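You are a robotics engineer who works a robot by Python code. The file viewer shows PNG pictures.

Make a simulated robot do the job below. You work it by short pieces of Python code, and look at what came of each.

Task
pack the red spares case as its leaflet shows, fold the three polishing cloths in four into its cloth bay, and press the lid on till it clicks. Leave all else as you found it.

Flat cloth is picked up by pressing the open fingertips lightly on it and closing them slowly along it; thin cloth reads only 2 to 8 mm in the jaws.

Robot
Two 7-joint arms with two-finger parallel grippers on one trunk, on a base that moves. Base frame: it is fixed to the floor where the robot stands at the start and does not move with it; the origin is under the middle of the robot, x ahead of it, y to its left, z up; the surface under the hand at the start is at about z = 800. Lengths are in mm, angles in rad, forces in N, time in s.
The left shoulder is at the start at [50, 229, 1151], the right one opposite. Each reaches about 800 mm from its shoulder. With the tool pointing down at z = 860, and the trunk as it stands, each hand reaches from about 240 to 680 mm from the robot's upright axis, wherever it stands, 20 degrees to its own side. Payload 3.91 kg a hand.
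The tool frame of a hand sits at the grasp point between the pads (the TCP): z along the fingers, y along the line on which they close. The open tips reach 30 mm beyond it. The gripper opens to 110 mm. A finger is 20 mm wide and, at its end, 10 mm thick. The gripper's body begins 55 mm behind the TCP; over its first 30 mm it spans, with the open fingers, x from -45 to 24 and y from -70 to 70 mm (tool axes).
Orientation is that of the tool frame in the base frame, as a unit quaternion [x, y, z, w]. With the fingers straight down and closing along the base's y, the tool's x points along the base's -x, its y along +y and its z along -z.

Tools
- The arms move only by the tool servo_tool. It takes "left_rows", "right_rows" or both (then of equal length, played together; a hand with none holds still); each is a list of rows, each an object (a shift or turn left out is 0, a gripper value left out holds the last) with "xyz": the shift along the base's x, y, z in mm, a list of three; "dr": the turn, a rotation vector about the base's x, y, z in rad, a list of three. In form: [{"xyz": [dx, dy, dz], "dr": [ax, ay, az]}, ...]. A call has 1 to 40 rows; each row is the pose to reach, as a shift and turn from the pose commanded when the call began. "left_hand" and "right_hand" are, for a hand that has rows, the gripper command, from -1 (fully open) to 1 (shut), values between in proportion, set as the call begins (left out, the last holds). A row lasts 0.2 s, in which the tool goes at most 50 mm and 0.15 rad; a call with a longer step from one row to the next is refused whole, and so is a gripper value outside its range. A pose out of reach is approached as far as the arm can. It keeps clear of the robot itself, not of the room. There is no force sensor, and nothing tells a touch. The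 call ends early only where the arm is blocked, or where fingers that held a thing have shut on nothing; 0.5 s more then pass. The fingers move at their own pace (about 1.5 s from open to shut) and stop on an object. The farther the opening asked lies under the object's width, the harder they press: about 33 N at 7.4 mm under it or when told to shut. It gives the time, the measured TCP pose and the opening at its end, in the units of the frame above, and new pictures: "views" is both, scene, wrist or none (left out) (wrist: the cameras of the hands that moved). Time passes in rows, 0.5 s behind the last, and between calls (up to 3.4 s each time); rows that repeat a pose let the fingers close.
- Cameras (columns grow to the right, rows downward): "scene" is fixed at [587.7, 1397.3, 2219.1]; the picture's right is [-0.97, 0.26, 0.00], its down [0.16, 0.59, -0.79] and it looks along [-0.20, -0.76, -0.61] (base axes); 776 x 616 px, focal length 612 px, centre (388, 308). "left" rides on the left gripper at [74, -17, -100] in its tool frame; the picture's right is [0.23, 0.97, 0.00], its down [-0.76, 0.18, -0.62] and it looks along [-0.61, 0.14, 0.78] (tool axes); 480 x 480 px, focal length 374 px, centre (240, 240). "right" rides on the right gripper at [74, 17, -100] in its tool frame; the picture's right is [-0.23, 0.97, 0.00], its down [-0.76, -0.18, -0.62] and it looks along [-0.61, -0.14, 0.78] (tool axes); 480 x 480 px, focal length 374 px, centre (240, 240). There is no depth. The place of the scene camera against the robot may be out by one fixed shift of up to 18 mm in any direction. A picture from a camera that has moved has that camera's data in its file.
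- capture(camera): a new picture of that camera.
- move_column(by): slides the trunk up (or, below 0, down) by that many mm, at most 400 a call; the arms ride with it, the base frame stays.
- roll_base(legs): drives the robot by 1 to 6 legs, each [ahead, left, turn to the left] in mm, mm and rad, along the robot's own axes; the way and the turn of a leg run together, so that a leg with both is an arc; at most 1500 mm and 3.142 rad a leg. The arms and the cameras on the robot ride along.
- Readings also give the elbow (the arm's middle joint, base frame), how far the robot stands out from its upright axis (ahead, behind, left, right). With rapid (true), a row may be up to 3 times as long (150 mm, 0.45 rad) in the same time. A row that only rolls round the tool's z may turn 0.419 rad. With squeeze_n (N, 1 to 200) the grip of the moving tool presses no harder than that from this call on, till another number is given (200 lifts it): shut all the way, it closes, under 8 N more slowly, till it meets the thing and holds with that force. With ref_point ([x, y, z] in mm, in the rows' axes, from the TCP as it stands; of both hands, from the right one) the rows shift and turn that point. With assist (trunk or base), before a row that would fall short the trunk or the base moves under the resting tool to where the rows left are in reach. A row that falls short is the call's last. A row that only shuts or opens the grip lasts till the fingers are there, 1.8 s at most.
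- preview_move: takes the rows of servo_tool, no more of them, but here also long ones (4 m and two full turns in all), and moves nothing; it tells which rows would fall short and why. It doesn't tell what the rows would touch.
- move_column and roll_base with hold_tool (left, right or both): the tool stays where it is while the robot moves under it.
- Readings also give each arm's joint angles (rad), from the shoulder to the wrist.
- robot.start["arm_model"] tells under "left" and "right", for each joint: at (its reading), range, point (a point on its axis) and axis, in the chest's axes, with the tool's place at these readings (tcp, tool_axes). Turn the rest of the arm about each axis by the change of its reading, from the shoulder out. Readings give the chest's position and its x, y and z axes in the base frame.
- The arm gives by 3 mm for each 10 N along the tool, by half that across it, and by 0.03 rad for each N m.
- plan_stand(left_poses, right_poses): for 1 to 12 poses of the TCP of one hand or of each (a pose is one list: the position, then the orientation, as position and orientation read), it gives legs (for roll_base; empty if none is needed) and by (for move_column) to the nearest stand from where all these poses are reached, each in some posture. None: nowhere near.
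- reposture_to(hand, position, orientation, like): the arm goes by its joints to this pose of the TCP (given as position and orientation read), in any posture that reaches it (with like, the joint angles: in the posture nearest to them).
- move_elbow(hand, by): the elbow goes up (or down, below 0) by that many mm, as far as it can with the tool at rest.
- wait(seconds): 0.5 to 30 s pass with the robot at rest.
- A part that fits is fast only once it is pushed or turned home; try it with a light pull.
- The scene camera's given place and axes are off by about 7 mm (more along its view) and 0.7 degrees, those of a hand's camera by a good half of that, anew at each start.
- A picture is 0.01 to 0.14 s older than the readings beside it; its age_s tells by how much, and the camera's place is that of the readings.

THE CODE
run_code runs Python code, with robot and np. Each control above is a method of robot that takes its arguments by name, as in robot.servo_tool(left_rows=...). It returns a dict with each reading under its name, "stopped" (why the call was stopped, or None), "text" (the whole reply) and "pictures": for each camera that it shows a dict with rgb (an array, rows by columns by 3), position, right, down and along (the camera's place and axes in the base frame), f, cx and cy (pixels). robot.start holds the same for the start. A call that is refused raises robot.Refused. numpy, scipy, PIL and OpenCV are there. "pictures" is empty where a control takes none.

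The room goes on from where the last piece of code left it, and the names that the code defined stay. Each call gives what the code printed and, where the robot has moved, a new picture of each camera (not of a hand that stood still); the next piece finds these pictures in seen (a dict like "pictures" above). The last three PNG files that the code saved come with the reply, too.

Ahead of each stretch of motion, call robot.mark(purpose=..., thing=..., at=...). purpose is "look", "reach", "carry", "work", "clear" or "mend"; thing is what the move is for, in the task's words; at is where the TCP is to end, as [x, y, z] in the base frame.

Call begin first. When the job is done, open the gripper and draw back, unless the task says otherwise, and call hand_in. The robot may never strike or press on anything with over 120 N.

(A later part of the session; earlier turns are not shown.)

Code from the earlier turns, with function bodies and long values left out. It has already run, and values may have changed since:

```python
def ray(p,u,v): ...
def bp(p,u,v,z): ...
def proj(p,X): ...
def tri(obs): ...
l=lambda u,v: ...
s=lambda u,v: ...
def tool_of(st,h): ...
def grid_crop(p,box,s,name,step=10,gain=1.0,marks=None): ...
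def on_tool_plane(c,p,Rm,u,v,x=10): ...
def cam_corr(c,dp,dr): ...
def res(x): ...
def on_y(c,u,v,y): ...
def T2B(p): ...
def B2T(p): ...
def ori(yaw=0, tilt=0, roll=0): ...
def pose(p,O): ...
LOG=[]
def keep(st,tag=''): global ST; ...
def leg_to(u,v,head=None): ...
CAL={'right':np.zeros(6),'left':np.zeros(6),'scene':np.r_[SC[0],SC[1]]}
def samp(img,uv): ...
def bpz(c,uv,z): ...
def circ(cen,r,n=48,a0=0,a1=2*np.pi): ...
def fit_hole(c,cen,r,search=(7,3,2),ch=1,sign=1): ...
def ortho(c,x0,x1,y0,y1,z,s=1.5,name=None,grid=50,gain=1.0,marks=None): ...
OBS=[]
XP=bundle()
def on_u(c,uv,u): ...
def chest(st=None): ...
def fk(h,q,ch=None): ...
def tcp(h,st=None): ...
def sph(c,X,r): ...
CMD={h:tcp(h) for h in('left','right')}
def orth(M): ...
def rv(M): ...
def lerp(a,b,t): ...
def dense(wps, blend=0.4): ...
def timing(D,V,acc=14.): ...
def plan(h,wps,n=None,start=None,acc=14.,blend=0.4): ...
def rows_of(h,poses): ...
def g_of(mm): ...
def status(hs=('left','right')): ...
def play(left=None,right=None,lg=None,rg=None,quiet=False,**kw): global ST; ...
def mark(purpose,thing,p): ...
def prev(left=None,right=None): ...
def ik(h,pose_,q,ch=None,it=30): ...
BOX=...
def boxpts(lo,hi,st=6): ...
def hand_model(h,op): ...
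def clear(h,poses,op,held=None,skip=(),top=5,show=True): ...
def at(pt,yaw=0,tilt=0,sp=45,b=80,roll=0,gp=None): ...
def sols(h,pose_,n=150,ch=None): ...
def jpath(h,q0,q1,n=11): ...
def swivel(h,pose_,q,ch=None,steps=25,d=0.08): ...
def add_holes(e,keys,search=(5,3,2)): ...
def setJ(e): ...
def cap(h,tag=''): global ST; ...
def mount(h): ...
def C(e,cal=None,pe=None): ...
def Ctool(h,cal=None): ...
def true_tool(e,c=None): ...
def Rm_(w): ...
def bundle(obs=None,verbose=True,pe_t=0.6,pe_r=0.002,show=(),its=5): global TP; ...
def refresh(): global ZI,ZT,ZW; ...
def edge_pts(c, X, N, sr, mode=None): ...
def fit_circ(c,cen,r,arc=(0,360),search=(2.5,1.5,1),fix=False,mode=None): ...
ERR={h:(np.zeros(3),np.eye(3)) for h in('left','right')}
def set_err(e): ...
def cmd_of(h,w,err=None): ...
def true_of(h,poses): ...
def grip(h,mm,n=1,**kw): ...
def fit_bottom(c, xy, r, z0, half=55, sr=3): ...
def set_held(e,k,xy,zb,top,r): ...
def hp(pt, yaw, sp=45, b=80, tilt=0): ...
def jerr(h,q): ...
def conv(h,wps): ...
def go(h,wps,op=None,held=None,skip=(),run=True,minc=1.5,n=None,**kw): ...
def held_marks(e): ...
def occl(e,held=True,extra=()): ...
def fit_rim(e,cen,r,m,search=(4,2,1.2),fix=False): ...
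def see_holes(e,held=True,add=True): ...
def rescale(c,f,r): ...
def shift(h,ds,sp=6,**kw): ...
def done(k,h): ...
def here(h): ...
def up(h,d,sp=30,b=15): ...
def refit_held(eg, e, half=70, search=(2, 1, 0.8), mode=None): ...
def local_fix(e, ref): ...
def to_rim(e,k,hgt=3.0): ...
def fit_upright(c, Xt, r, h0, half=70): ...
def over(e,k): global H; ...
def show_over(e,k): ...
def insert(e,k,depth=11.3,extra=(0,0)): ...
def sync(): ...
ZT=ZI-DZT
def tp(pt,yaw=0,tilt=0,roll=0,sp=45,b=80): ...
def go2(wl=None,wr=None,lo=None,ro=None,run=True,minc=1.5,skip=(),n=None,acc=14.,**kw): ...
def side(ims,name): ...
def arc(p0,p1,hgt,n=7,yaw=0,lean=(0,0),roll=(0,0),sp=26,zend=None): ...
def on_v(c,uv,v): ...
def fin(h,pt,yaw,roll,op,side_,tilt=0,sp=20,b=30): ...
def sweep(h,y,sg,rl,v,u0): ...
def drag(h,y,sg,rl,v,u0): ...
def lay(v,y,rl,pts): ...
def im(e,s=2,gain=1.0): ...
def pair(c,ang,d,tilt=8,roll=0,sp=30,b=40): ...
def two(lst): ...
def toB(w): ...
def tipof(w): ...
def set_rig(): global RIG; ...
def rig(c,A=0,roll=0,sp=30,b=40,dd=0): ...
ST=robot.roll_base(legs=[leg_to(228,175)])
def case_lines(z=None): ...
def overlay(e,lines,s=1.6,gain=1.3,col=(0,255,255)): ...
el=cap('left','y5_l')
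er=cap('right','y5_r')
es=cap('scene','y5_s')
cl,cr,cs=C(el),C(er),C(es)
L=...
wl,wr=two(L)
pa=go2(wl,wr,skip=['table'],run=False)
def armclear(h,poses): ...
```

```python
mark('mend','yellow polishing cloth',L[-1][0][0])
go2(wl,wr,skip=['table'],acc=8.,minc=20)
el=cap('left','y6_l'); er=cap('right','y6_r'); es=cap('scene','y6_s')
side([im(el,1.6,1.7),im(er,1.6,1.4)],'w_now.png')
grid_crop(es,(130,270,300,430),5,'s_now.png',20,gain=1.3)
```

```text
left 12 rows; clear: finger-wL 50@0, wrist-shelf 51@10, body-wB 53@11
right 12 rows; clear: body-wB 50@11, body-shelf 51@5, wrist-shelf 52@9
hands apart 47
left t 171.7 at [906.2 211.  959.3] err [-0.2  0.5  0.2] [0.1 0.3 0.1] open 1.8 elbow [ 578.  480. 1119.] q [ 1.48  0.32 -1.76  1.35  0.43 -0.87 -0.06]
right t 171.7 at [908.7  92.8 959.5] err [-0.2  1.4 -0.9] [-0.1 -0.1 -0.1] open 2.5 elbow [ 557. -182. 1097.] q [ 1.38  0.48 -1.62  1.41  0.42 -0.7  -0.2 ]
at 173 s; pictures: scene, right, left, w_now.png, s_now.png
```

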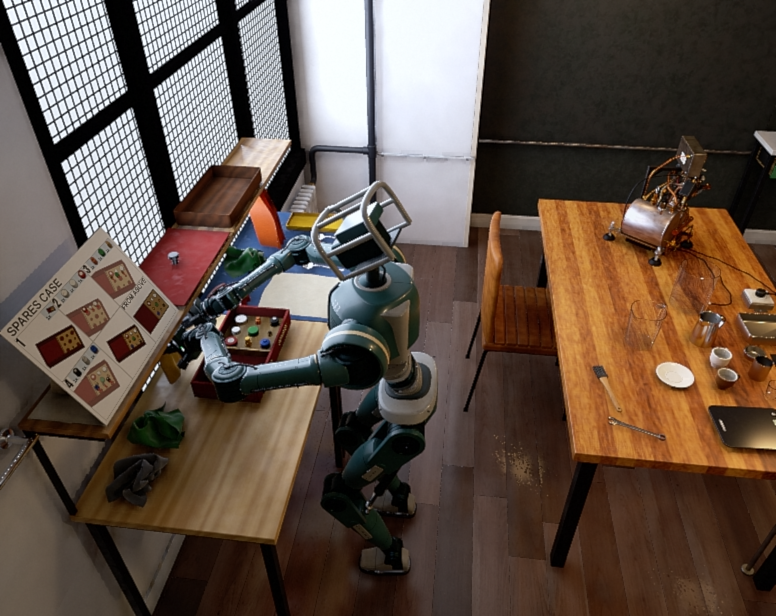

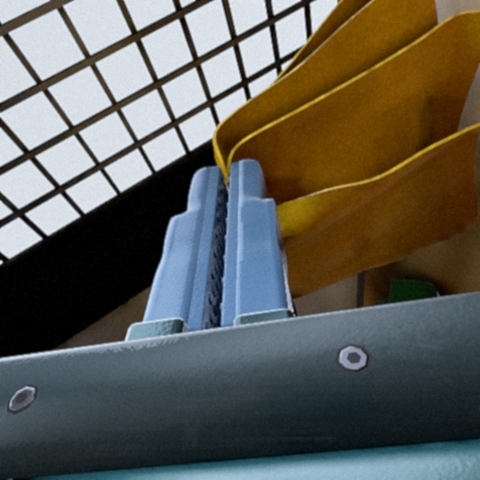

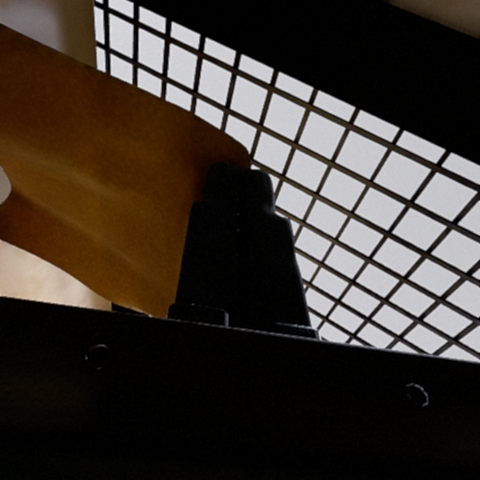

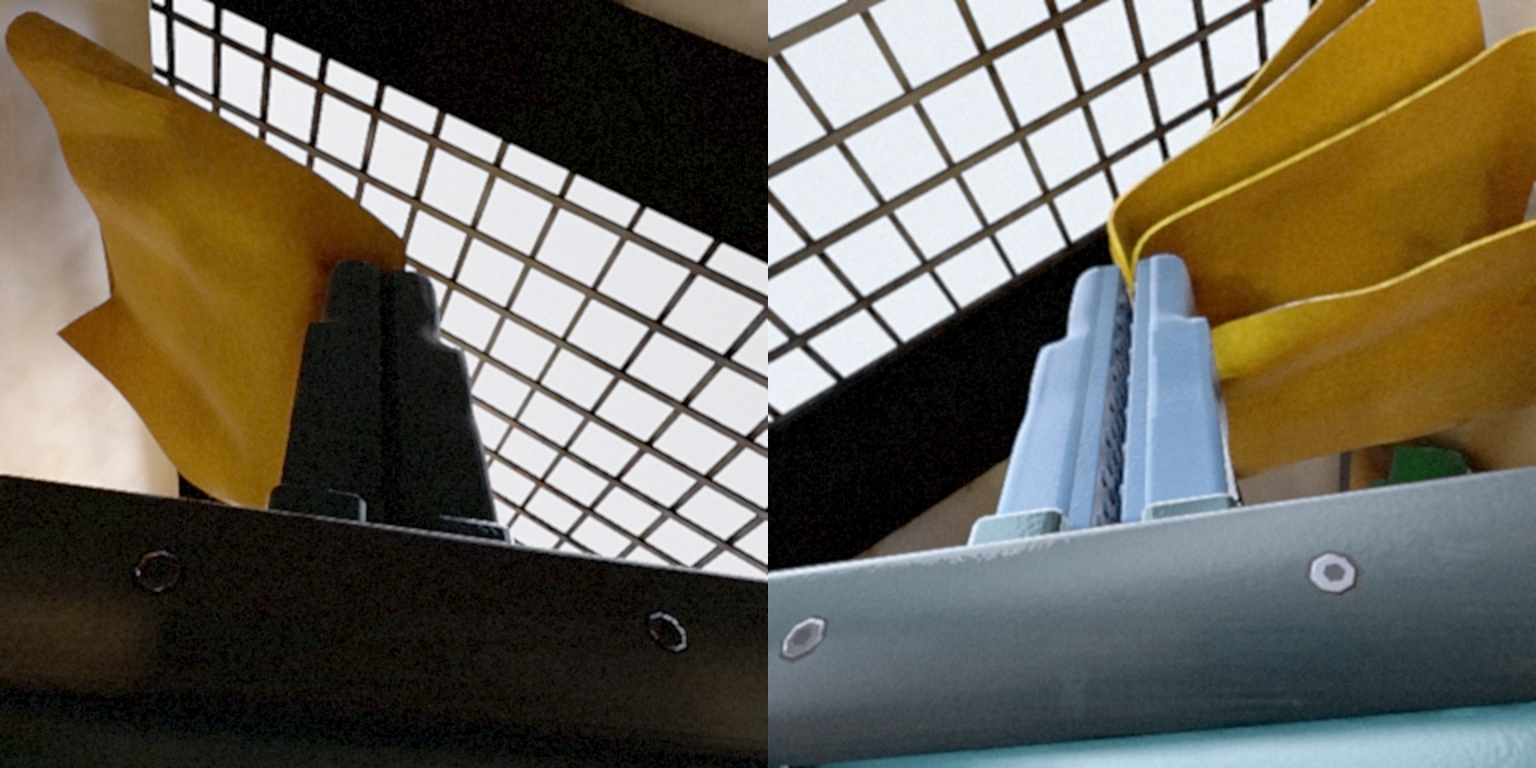

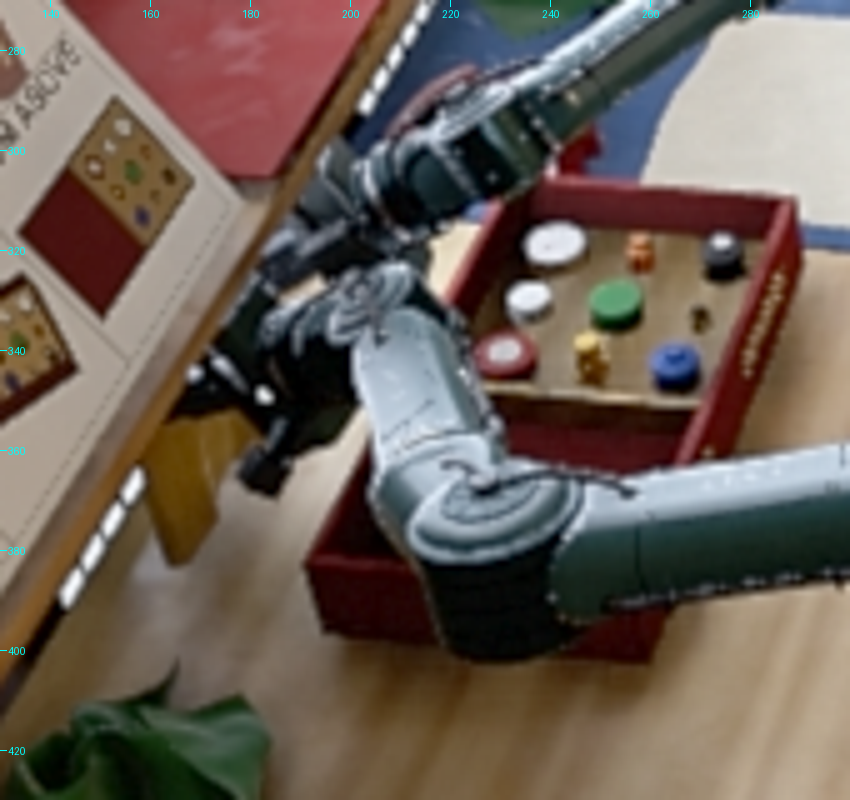

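```python
L=[rig([880,152,925],0,56,sp=26),rig([815,152,912],0,44,sp=24),rig([755,152,896],0,30,sp=22),rig([705,152,874],0,17,sp=18)]
wl,wr=two(L); pa=go2(wl,wr,skip=['table'],run=False)
mark('carry','yellow polishing cloth',[643,208,848])
go2(wl,wr,skip=['table'],acc=8.,minc=12)
el=cap('left','y7_l'); er=cap('right','y7_r')
side([im(el,1.6,1.5),im(er,1.6,1.3)],'w_now.png')
```

```text
left 14 rows; clear: finger-wL 36@13, finger-wB 37@4, body-wL 44@2
right 14 rows; clear: finger-wB 36@4, finger-div 40@13, body-wB 47@0
hands apart 47
every row is in reach
left 15 rows; clear: finger-wL 36@14, finger-wB 36@5, body-wL 45@2
right 15 rows; clear: finger-wB 35@5, finger-div 40@14, body-wB 47@1
hands apart 47
left t 179.1 at [697.3 210.  900.3] err [-0.1  0.6 -0.4] [-0.3  0.3  0.1] open 1.8 elbow [ 563.  524. 1123.] q [ 1.48  0.47 -1.69  1.82  1.18 -1.24 -0.16]
right t 179.1 at [699.8  94.1 901. ] err [-0.2  1.3 -0.2] [-0.   0.2 -0. ] open 2.5 elbow [ 532. -231. 1111.] q [ 1.42  0.66 -1.63  1.9   1.18 -1.13 -0.28]
at 179 s; pictures: scene, right, left, w_now.png
```

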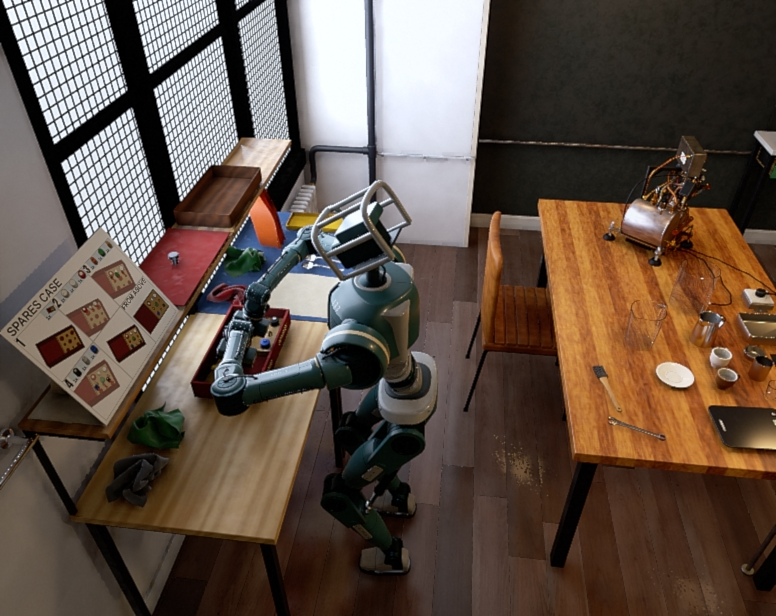

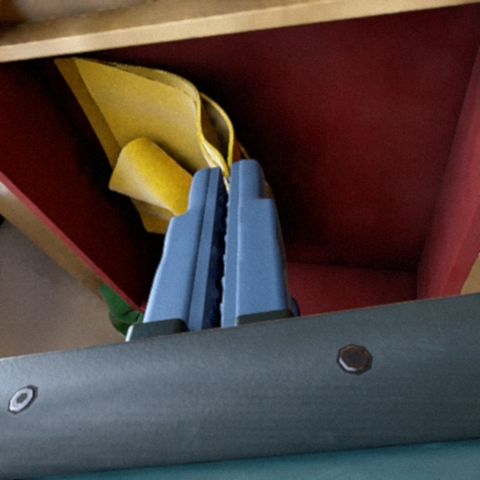

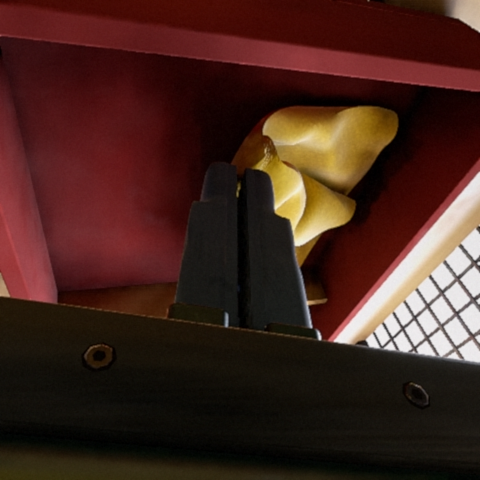

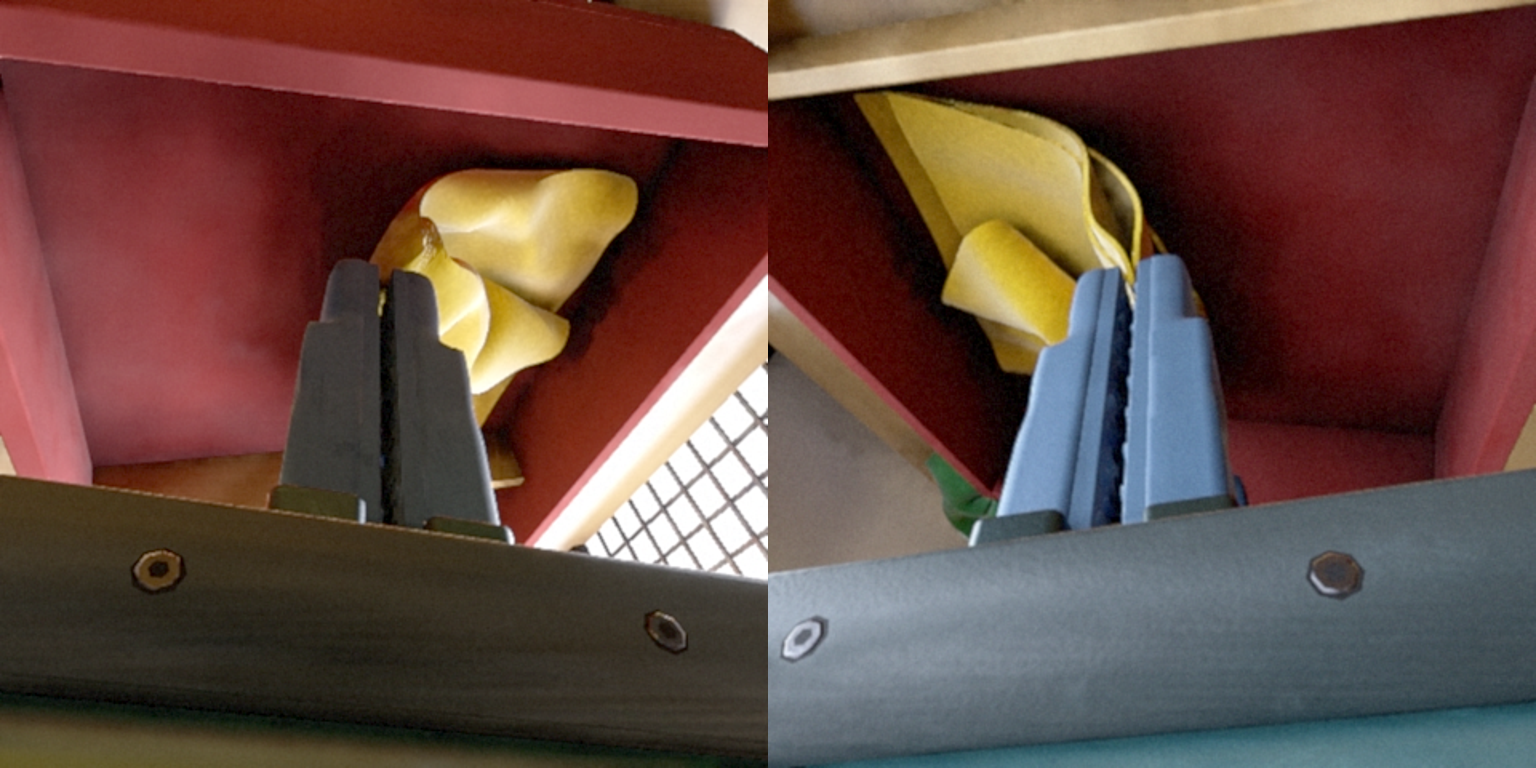

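```python
L=[rig([680,152,850],0,12,sp=16),rig([664,152,828],0,8,sp=12),rig([660,152,819],0,7,sp=7)]
wl,wr=two(L)
go2(wl,wr,skip=['table'],acc=8.,minc=3)
el=cap('left','y8_l'); er=cap('right','y8_r')
side([im(el,1.6,1.5),im(er,1.6,1.3)],'w_now.png')
side([ortho(C(el),610,835,50,265,813,3,gain=1.4,grid=25),ortho(C(er),610,835,50,265,813,3,gain=1.3,grid=25)],'o_now.png')
```

```text
left 6 rows; clear: finger-floor 9@5, finger-wF 15@5, body-wF 23@5
right 6 rows; clear: finger-floor 8@5, finger-wF 15@5, body-wF 18@5
hands apart 47
left t 180.6 at [657.1 210.5 847.4] err [-0.1  1.1  0.9] [-0.2 -0.3  0.1] open 1.8 elbow [ 560.  522. 1093.] q [ 1.38  0.47 -1.72  1.81  1.24 -1.22 -0.17]
right t 180.6 at [660.8  94.2 850.3] err [0.9 1.3 3.5] [ 0.1 -0.7 -0. ] open 2.5 elbow [ 528. -230. 1090.] q [ 1.34  0.66 -1.68  1.89  1.25 -1.1  -0.28]
at 181 s; pictures: scene, right, left, w_now.png, o_now.png
```

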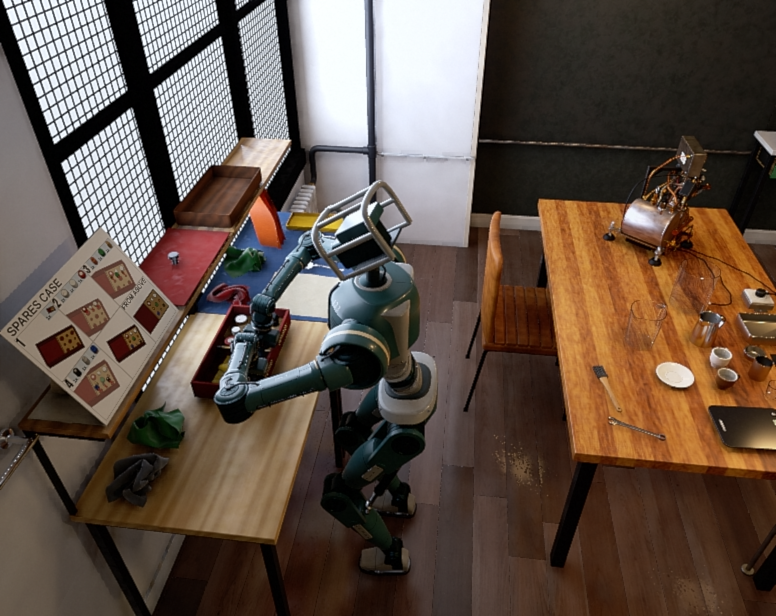

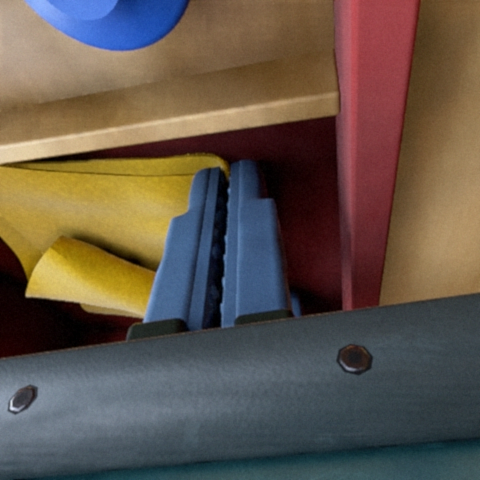

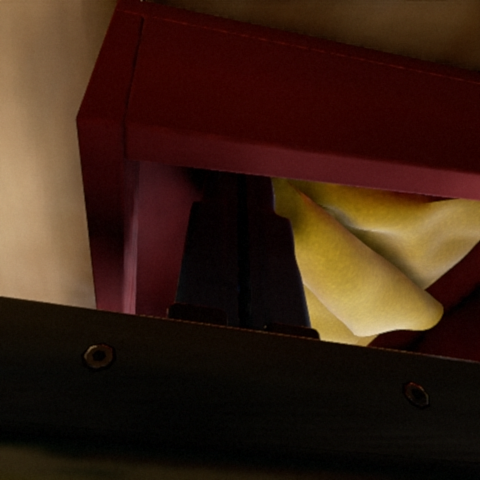

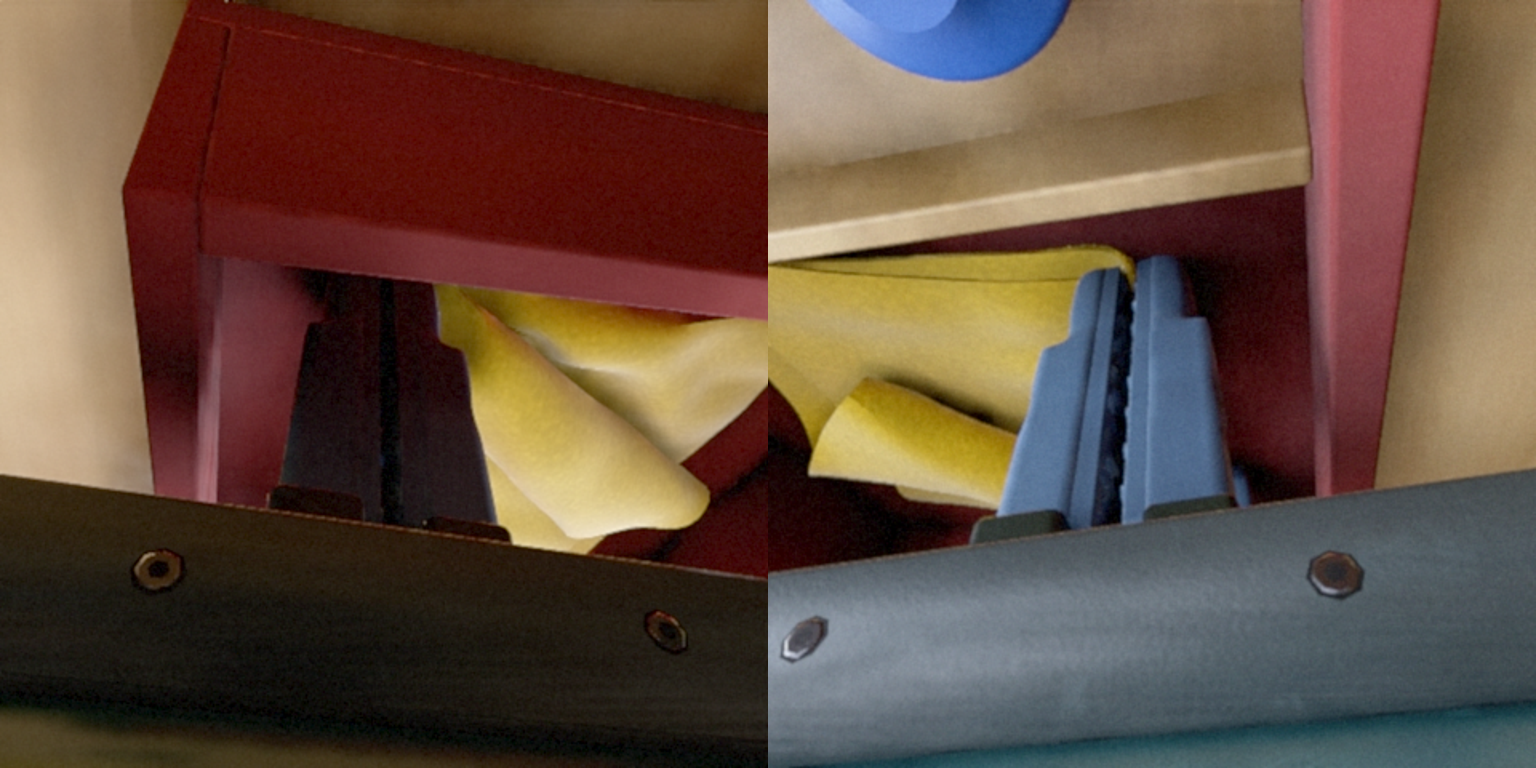

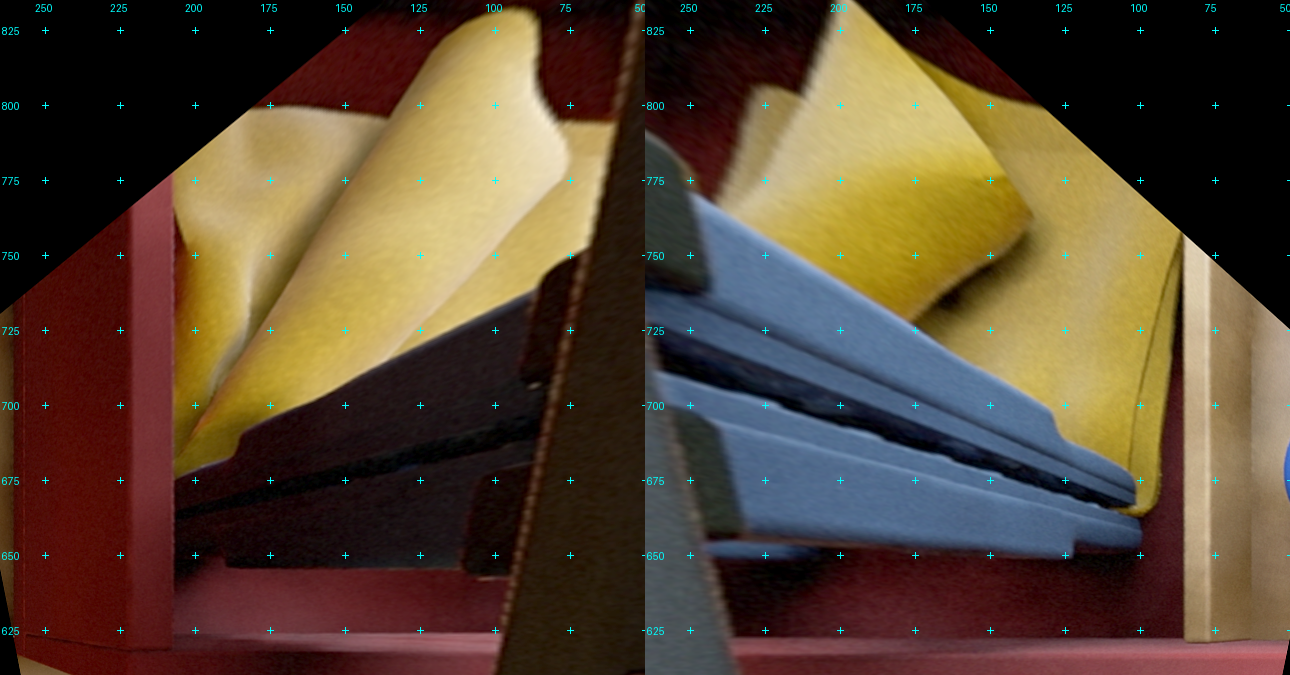

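```python
cl,cr=C(el),C(er)
print(tri([(cl,440,318),(cr,27,295)]), tri([(cl,365,337),(cr,62,237)]))
mark('clear','yellow polishing cloth',[690,215,930])
play(left=[CMD['left']],right=[CMD['right']],lg=17,rg=17,quiet=True)
L=[rig([655,152,833],0,0,sp=10,b=6),rig([662,152,880],0,2,sp=30,b=20)]
wl,wr=two(L)
wl+=[tp([735,190,905],-70,10,14,sp=36)]; wr+=[tp([660,40,935],90,12,-4,sp=36)]
go2(wl,wr,skip=['table'],acc=10.,minc=3)
el=cap('left','y9_l'); er=cap('right','y9_r'); es=cap('scene','y9_s')
side([im(el,1.6,1.5),im(er,1.6,1.3)],'w_now.png')
side([ortho(C(el),610,835,50,265,813,3,gain=1.4,grid=25),ortho(C(er),610,835,50,265,813,3,gain=1.3,grid=25)],'o_now.png')
```

```text
(array([782.25746266, 148.5622008 , 840.23787368]), [array([-0.5, -0.5]), array([-0.5,  0.5])]) (array([749.76289468, 119.66998503, 831.76500472]), [array([-8.9, -8.1]), array([-11.5,   9.9])])
left 12 rows; clear: finger-wF 9@0, finger-floor 11@0, body-wF 27@0
right 12 rows; clear: finger-wF 9@0, finger-floor 10@0, body-wF 21@0
hands apart 39
left t 184.2 at [727.3 194.8 931.9] err [-0.   0.1 -0.2] [ 0.2  0.3 -0.2] open 16.6 elbow [ 577.  493. 1138.] q [ 1.52  0.36 -1.64  1.66  1.26 -1.35  0.15]
right t 184.2 at [660.2  34.6 963.5] err [-0.3  1.1  0.2] [ 0.1 -0.2  0.1] open 16.6 elbow [ 503. -271. 1146.] q [ 1.54  0.82 -1.55  1.98  1.56 -1.35 -0.41]
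at 184 s; pictures: scene, right, left, w_now.png, o_now.png
```

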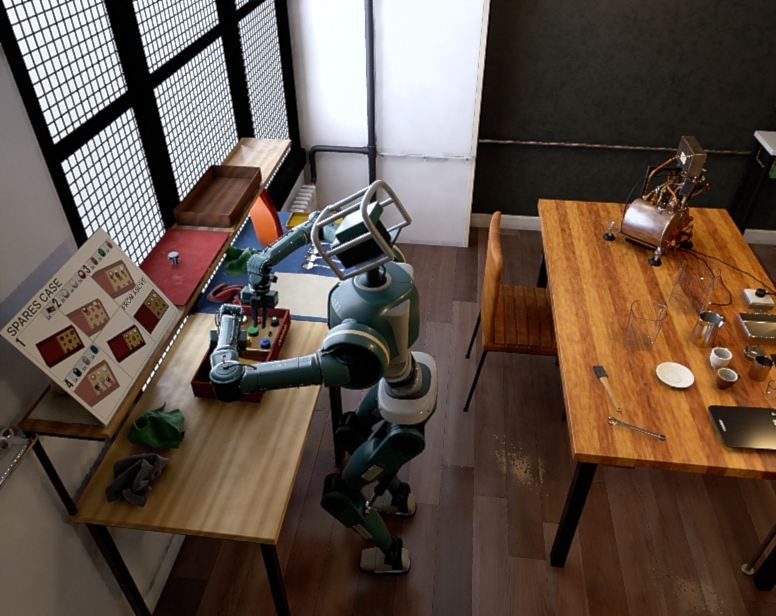

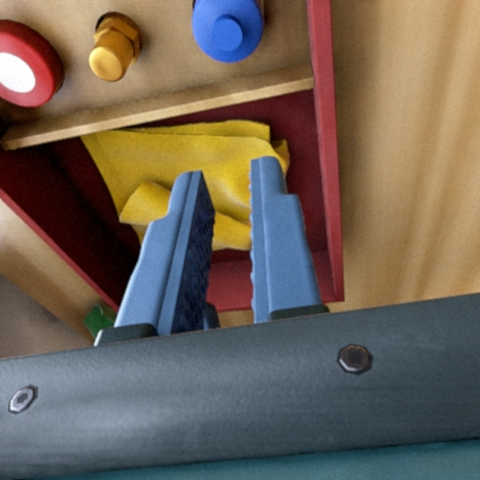

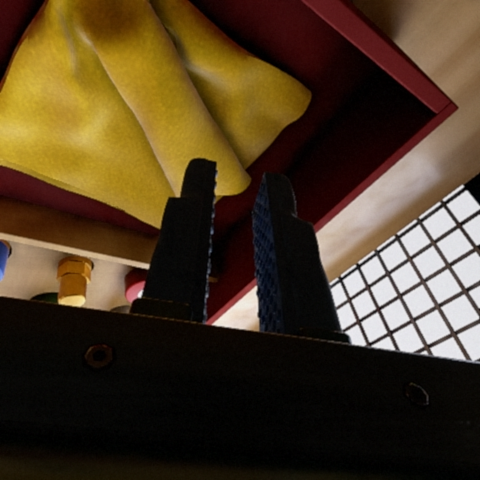

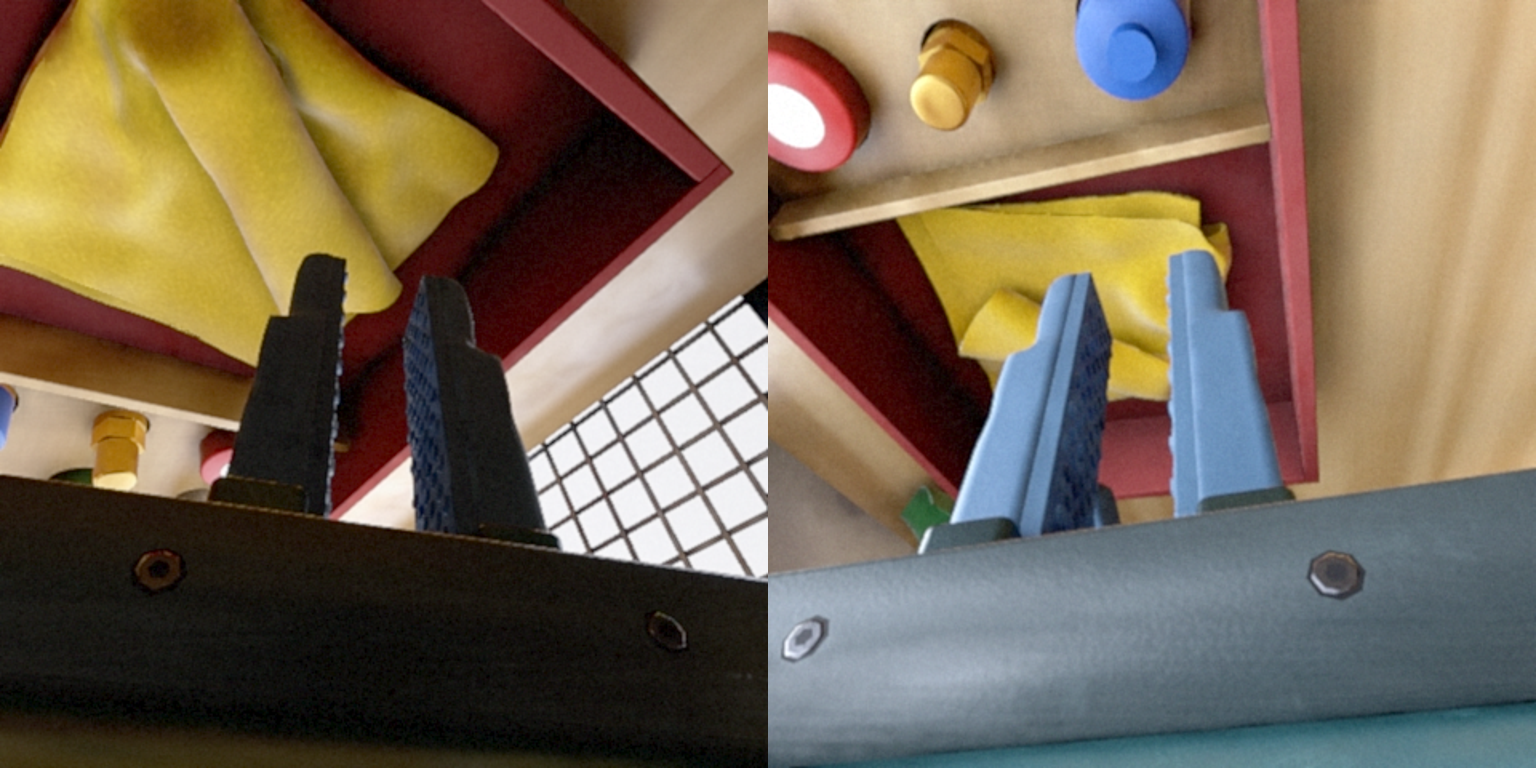

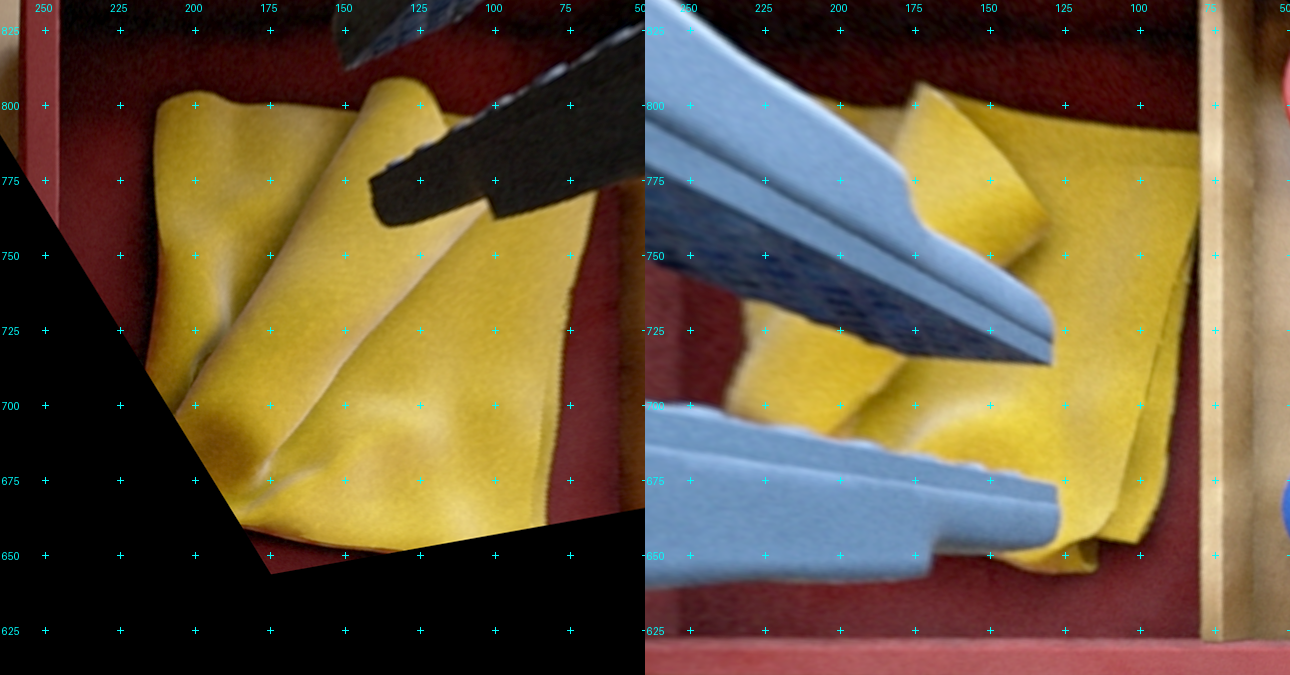

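```python
cl,cr=C(el),C(er)
print(tri([(cl,247,186),(cr,120,220)]))
e8l,e8r=[e for e in LOG if e['tag']=='y8_l'][-1],[e for e in LOG if e['tag']=='y8_r'][-1]
print(tri([(cl,247,186),(C(e8l),440,318),(C(e8r),27,295),(cr,120,220)]))
for uv in [(245,172),(228,143),(200,97),(175,45)]: print(uv,[bpz(cl,uv,z).round(0) for z in(825,832,840)])
for uv in [(175,195),(150,140),(120,90)]: print(uv,[bpz(cl,uv,z).round(0) for z in(825,832,840)])
side([grid_crop(el,(60,0,330,250),3.5,None,20,gain=1.4),grid_crop(er,(70,100,310,280),4,None,20,gain=1.2)],'w_now.png')
```

```text
(array([789.32595165, 148.85955982, 835.59308432]), [array([-1.3, -1.2]), array([-1.2,  0.8])])
(array([785.8455808 , 148.59898388, 838.62243026]), [array([-4.9,  0.6]), array([ 3.8, -3. ]), array([-4.9, -1.9]), array([1.6, 2.7])])
(245, 172) [array([790., 151., 825.]), array([785., 155., 832.]), array([779., 160., 840.])]
(228, 143) [array([767., 165., 825.]), array([763., 169., 832.]), array([758., 173., 840.])]
(200, 97) [array([736., 183., 825.]), array([734., 186., 832.]), array([730., 189., 840.])]
(175, 45) [array([713., 200., 825.]), array([711., 202., 832.]), array([708., 205., 840.])]
(175, 195) [array([758., 114., 825.]), array([754., 119., 832.]), array([750., 126., 840.])]
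(150, 140) [array([725., 146., 825.]), array([722., 150., 832.]), array([720., 156., 840.])]
(120, 90) [array([699., 166., 825.]), array([698., 170., 832.]), array([696., 174., 840.])]
at 184 s; pictures: w_now.png
```

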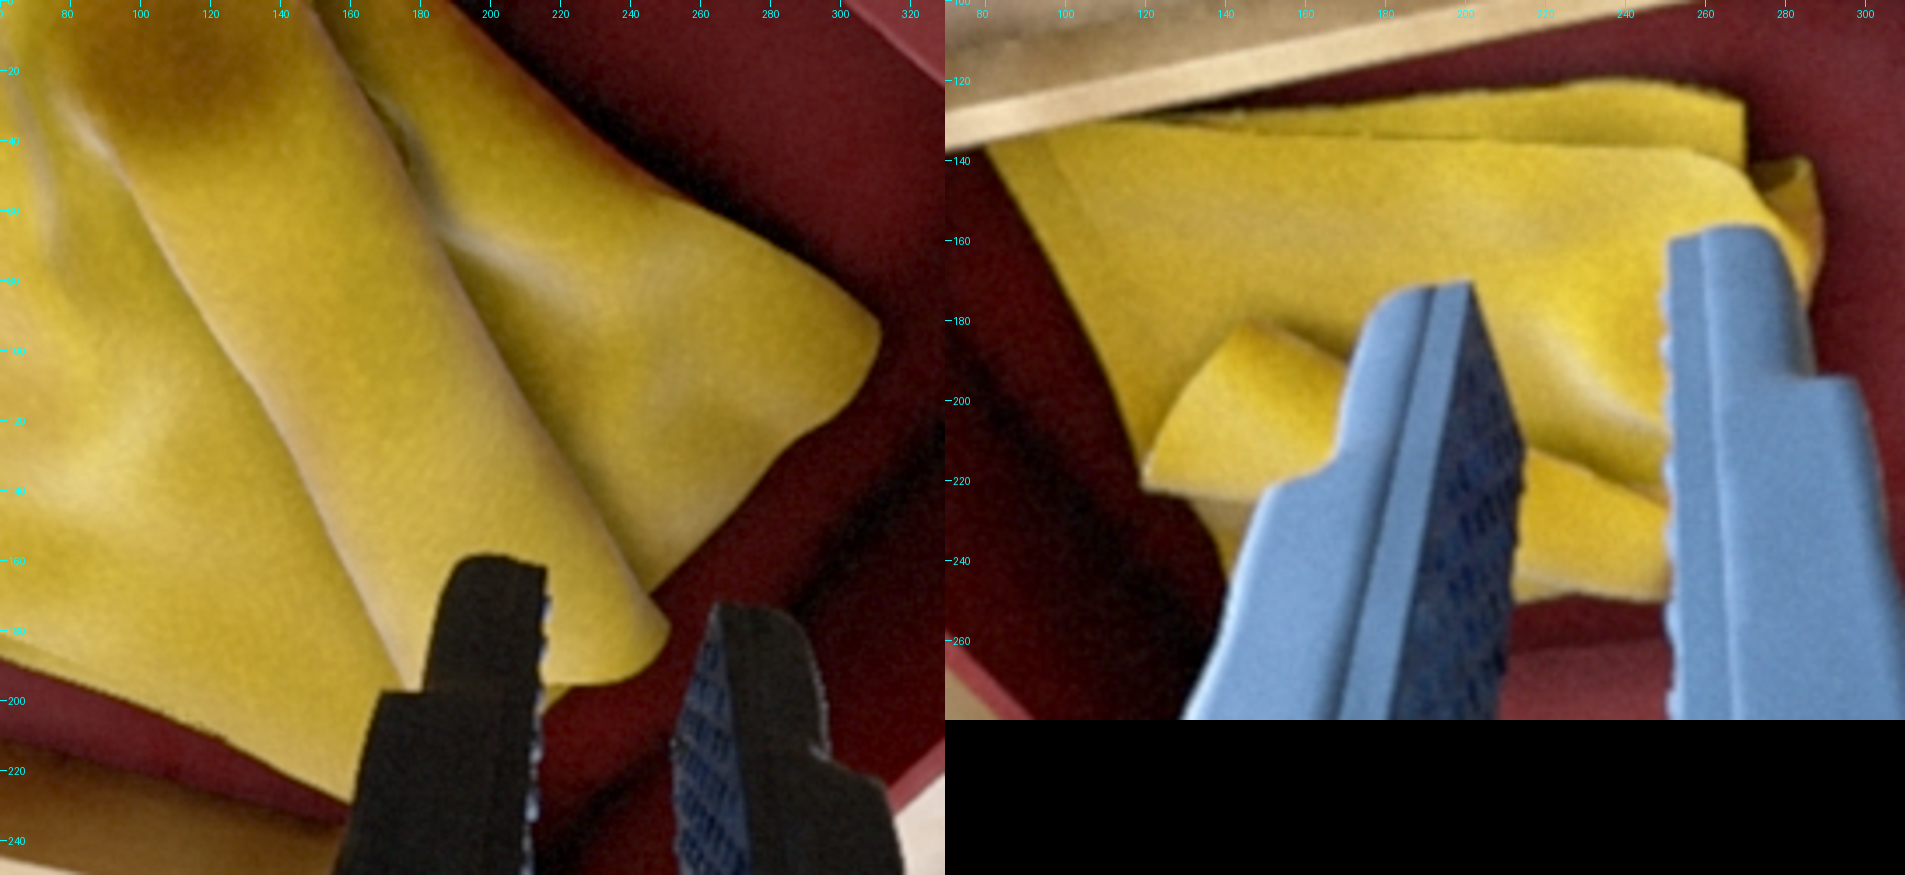

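```python
from collections import Counter
G=lambda t:[e for e in LOG if e['tag']==t][-1]
ims=[];lab=[]
for t in['y3_l','y3_r','y4_l','y5_l','y5_r','y7_l','y7_r','y8_l','y9_l','y9_r']:
    e=G(t); c=C(e)
    for k in['caseFRt','caseBRt','caseBLt','caseFLt','divB']:
        if (XP[k]-c['position'])@c['along']<20: continue
        u,v=proj(c,XP[k])
        if 0<u<480 and 0<v<335 and not(150<u<305 and v>160):
            b=(int(u)-22,int(v)-22,int(u)+22,int(v)+22); lab.append((t,k,round(u,1),round(v,1)))
            ims.append(grid_crop(e,(max(b[0],0),max(b[1],0),min(b[2],480),b[3]),8,None,10,gain=1.6))
print(lab)
side(ims[:4],'a.png'); 
if len(ims)>4: side(ims[4:8],'b.png')
if len(ims)>8: side(ims[8:],'c.png')
```

```text
[('y3_l', 'caseBRt', np.float64(311.6), np.float64(334.0)), ('y3_l', 'divB', np.float64(363.7), np.float64(225.0)), ('y3_r', 'caseBLt', np.float64(78.8), np.float64(200.8)), ('y5_l', 'divB', np.float64(325.2), np.float64(274.6)), ('y5_r', 'caseBLt', np.float64(142.3), np.float64(295.9)), ('y7_l', 'divB', np.float64(323.2), np.float64(298.5)), ('y7_r', 'caseBLt', np.float64(136.8), np.float64(310.9)), ('y8_l', 'caseFLt', np.float64(71.2), np.float64(115.5)), ('y9_l', 'caseBLt', np.float64(452.7), np.float64(108.1)), ('y9_r', 'caseBLt', np.float64(126.3), np.float64(320.8)), ('y9_r', 'caseFLt', np.float64(343.9), np.float64(302.4)), ('y9_r', 'divB', np.float64(2.9), np.float64(144.3))]
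at 184 s; pictures: a.png, b.png, c.png
```

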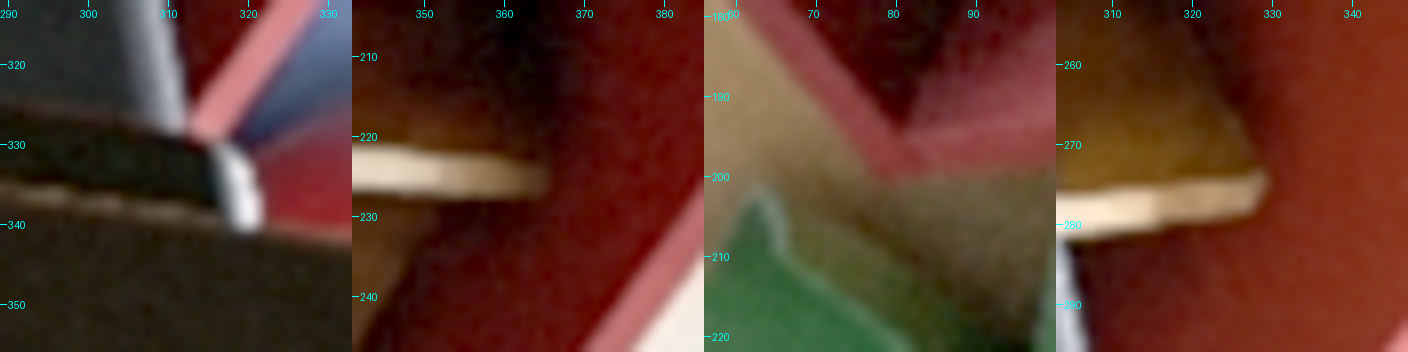

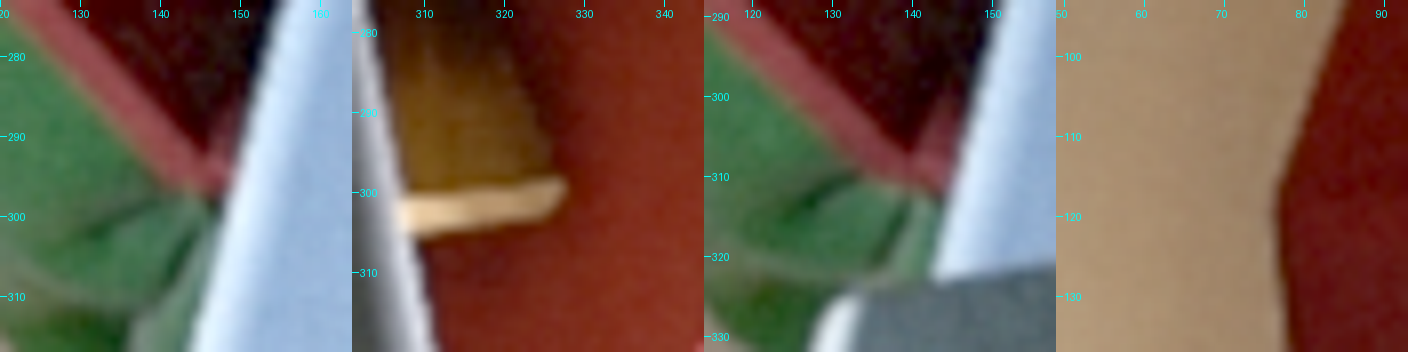

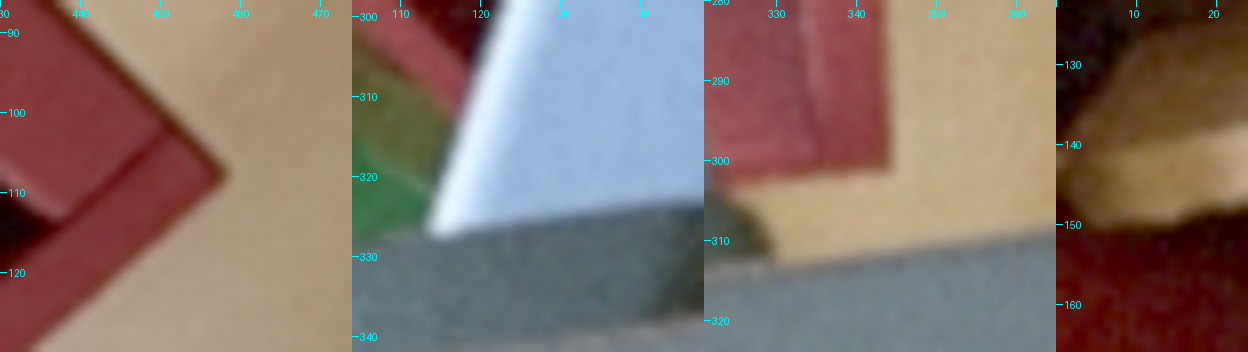

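```python
def obs(t,k,u,v,sg=0.8): OBS.append((G(t) if isinstance(t,str) else t,k,np.array([u,v],float),sg))
obs('y9_l','caseBLt',458.7,107.8); obs('y8_l','caseFLt',76.3,117.5,1.2); obs('y9_r','caseFLt',344.5,301.2); obs('y3_r','caseBLt',78.5,200.8)
obs('y3_l','divB',365.7,225.2,1.2); obs('y5_l','divB',328.7,275.7,1.2); obs('y7_l','divB',326.7,300,1.2)
ZT0=ZT; bundle(verbose=False,show=['caseBLt','caseFLt','divB']); print(CAL['left'][:3].round(2),np.degrees(CAL['left'][3:]).round(2))
for h,t in(('left','y9_l'),('right','y9_r')):
    o=ERR[h][0].copy(); set_err(G(t)); print(h,o.round(1),ERR[h][0].round(1))
cl,cr=C(G('y9_l')),C(G('y9_r'))
print(tri([(cl,247,186),(cr,120,220)])[0])
for uv in [(245,172),(228,143),(200,97)]: print(uv,[bpz(cl,uv,z).round(0) for z in(828,834)])
BOX['floor'][1][2]=813.
```

```text
chi2 104.7 262 tip [ 9.5  0.8 27.5]
caseBLt [829.2 256.5 869.7] 1.1
caseFLt [615.2 257.1 869.7] 1.6
divB [822.4  57.9 843.8] 0.4
[ 1.35 -0.96  1.82] [-0.27  0.18  0.34 -0.15 -0.28 -0.18  0.1  -0.03  0.14  0.09]
left [-0.2 -2.6 -0.6] [-1.3 -2.5 -1.8]
right [-2.4  0.7 -1.3] [-2.1  3.8 -1.7]
[787.85201107 147.97735616 836.55942163]
(245, 172) [array([786., 152., 828.]), array([781., 155., 834.])]
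(228, 143) [array([763., 166., 828.]), array([760., 169., 834.])]
(200, 97) [array([733., 183., 828.]), array([731., 186., 834.])]
at 184 s; pictures: none, as the robot has not moved
```

```python
w=[tp([764,164,868],-33,14,2,sp=30,b=15),tp([766,163,829],-31,10,0,sp=12)]
mark('mend','yellow polishing cloth: pleat',w[-1][0])
go('left',w,op=34,skip=['table'],minc=3)
el=cap('left','y10_l'); er=cap('right','y10_r')
side([im(el,1.6,1.5),im(er,1.6,1.3)],'w_now.png')
```

```text
11 rows; clear: finger-floor 15@10, finger-wB 33@10, body-wL 37@10, wrist-shelf 43@6, body-wB 46@10
left t 186.9 at [763.6 169.1 857.7] err [ 0.2  0.6 -0.1] [-0.2  0.1  0.1] open 33.8 elbow [ 580.  441. 1085.] q [ 1.36  0.2  -1.59  1.27  1.29 -1.3   0.58]
at 187 s; pictures: scene, left, w_now.png
```

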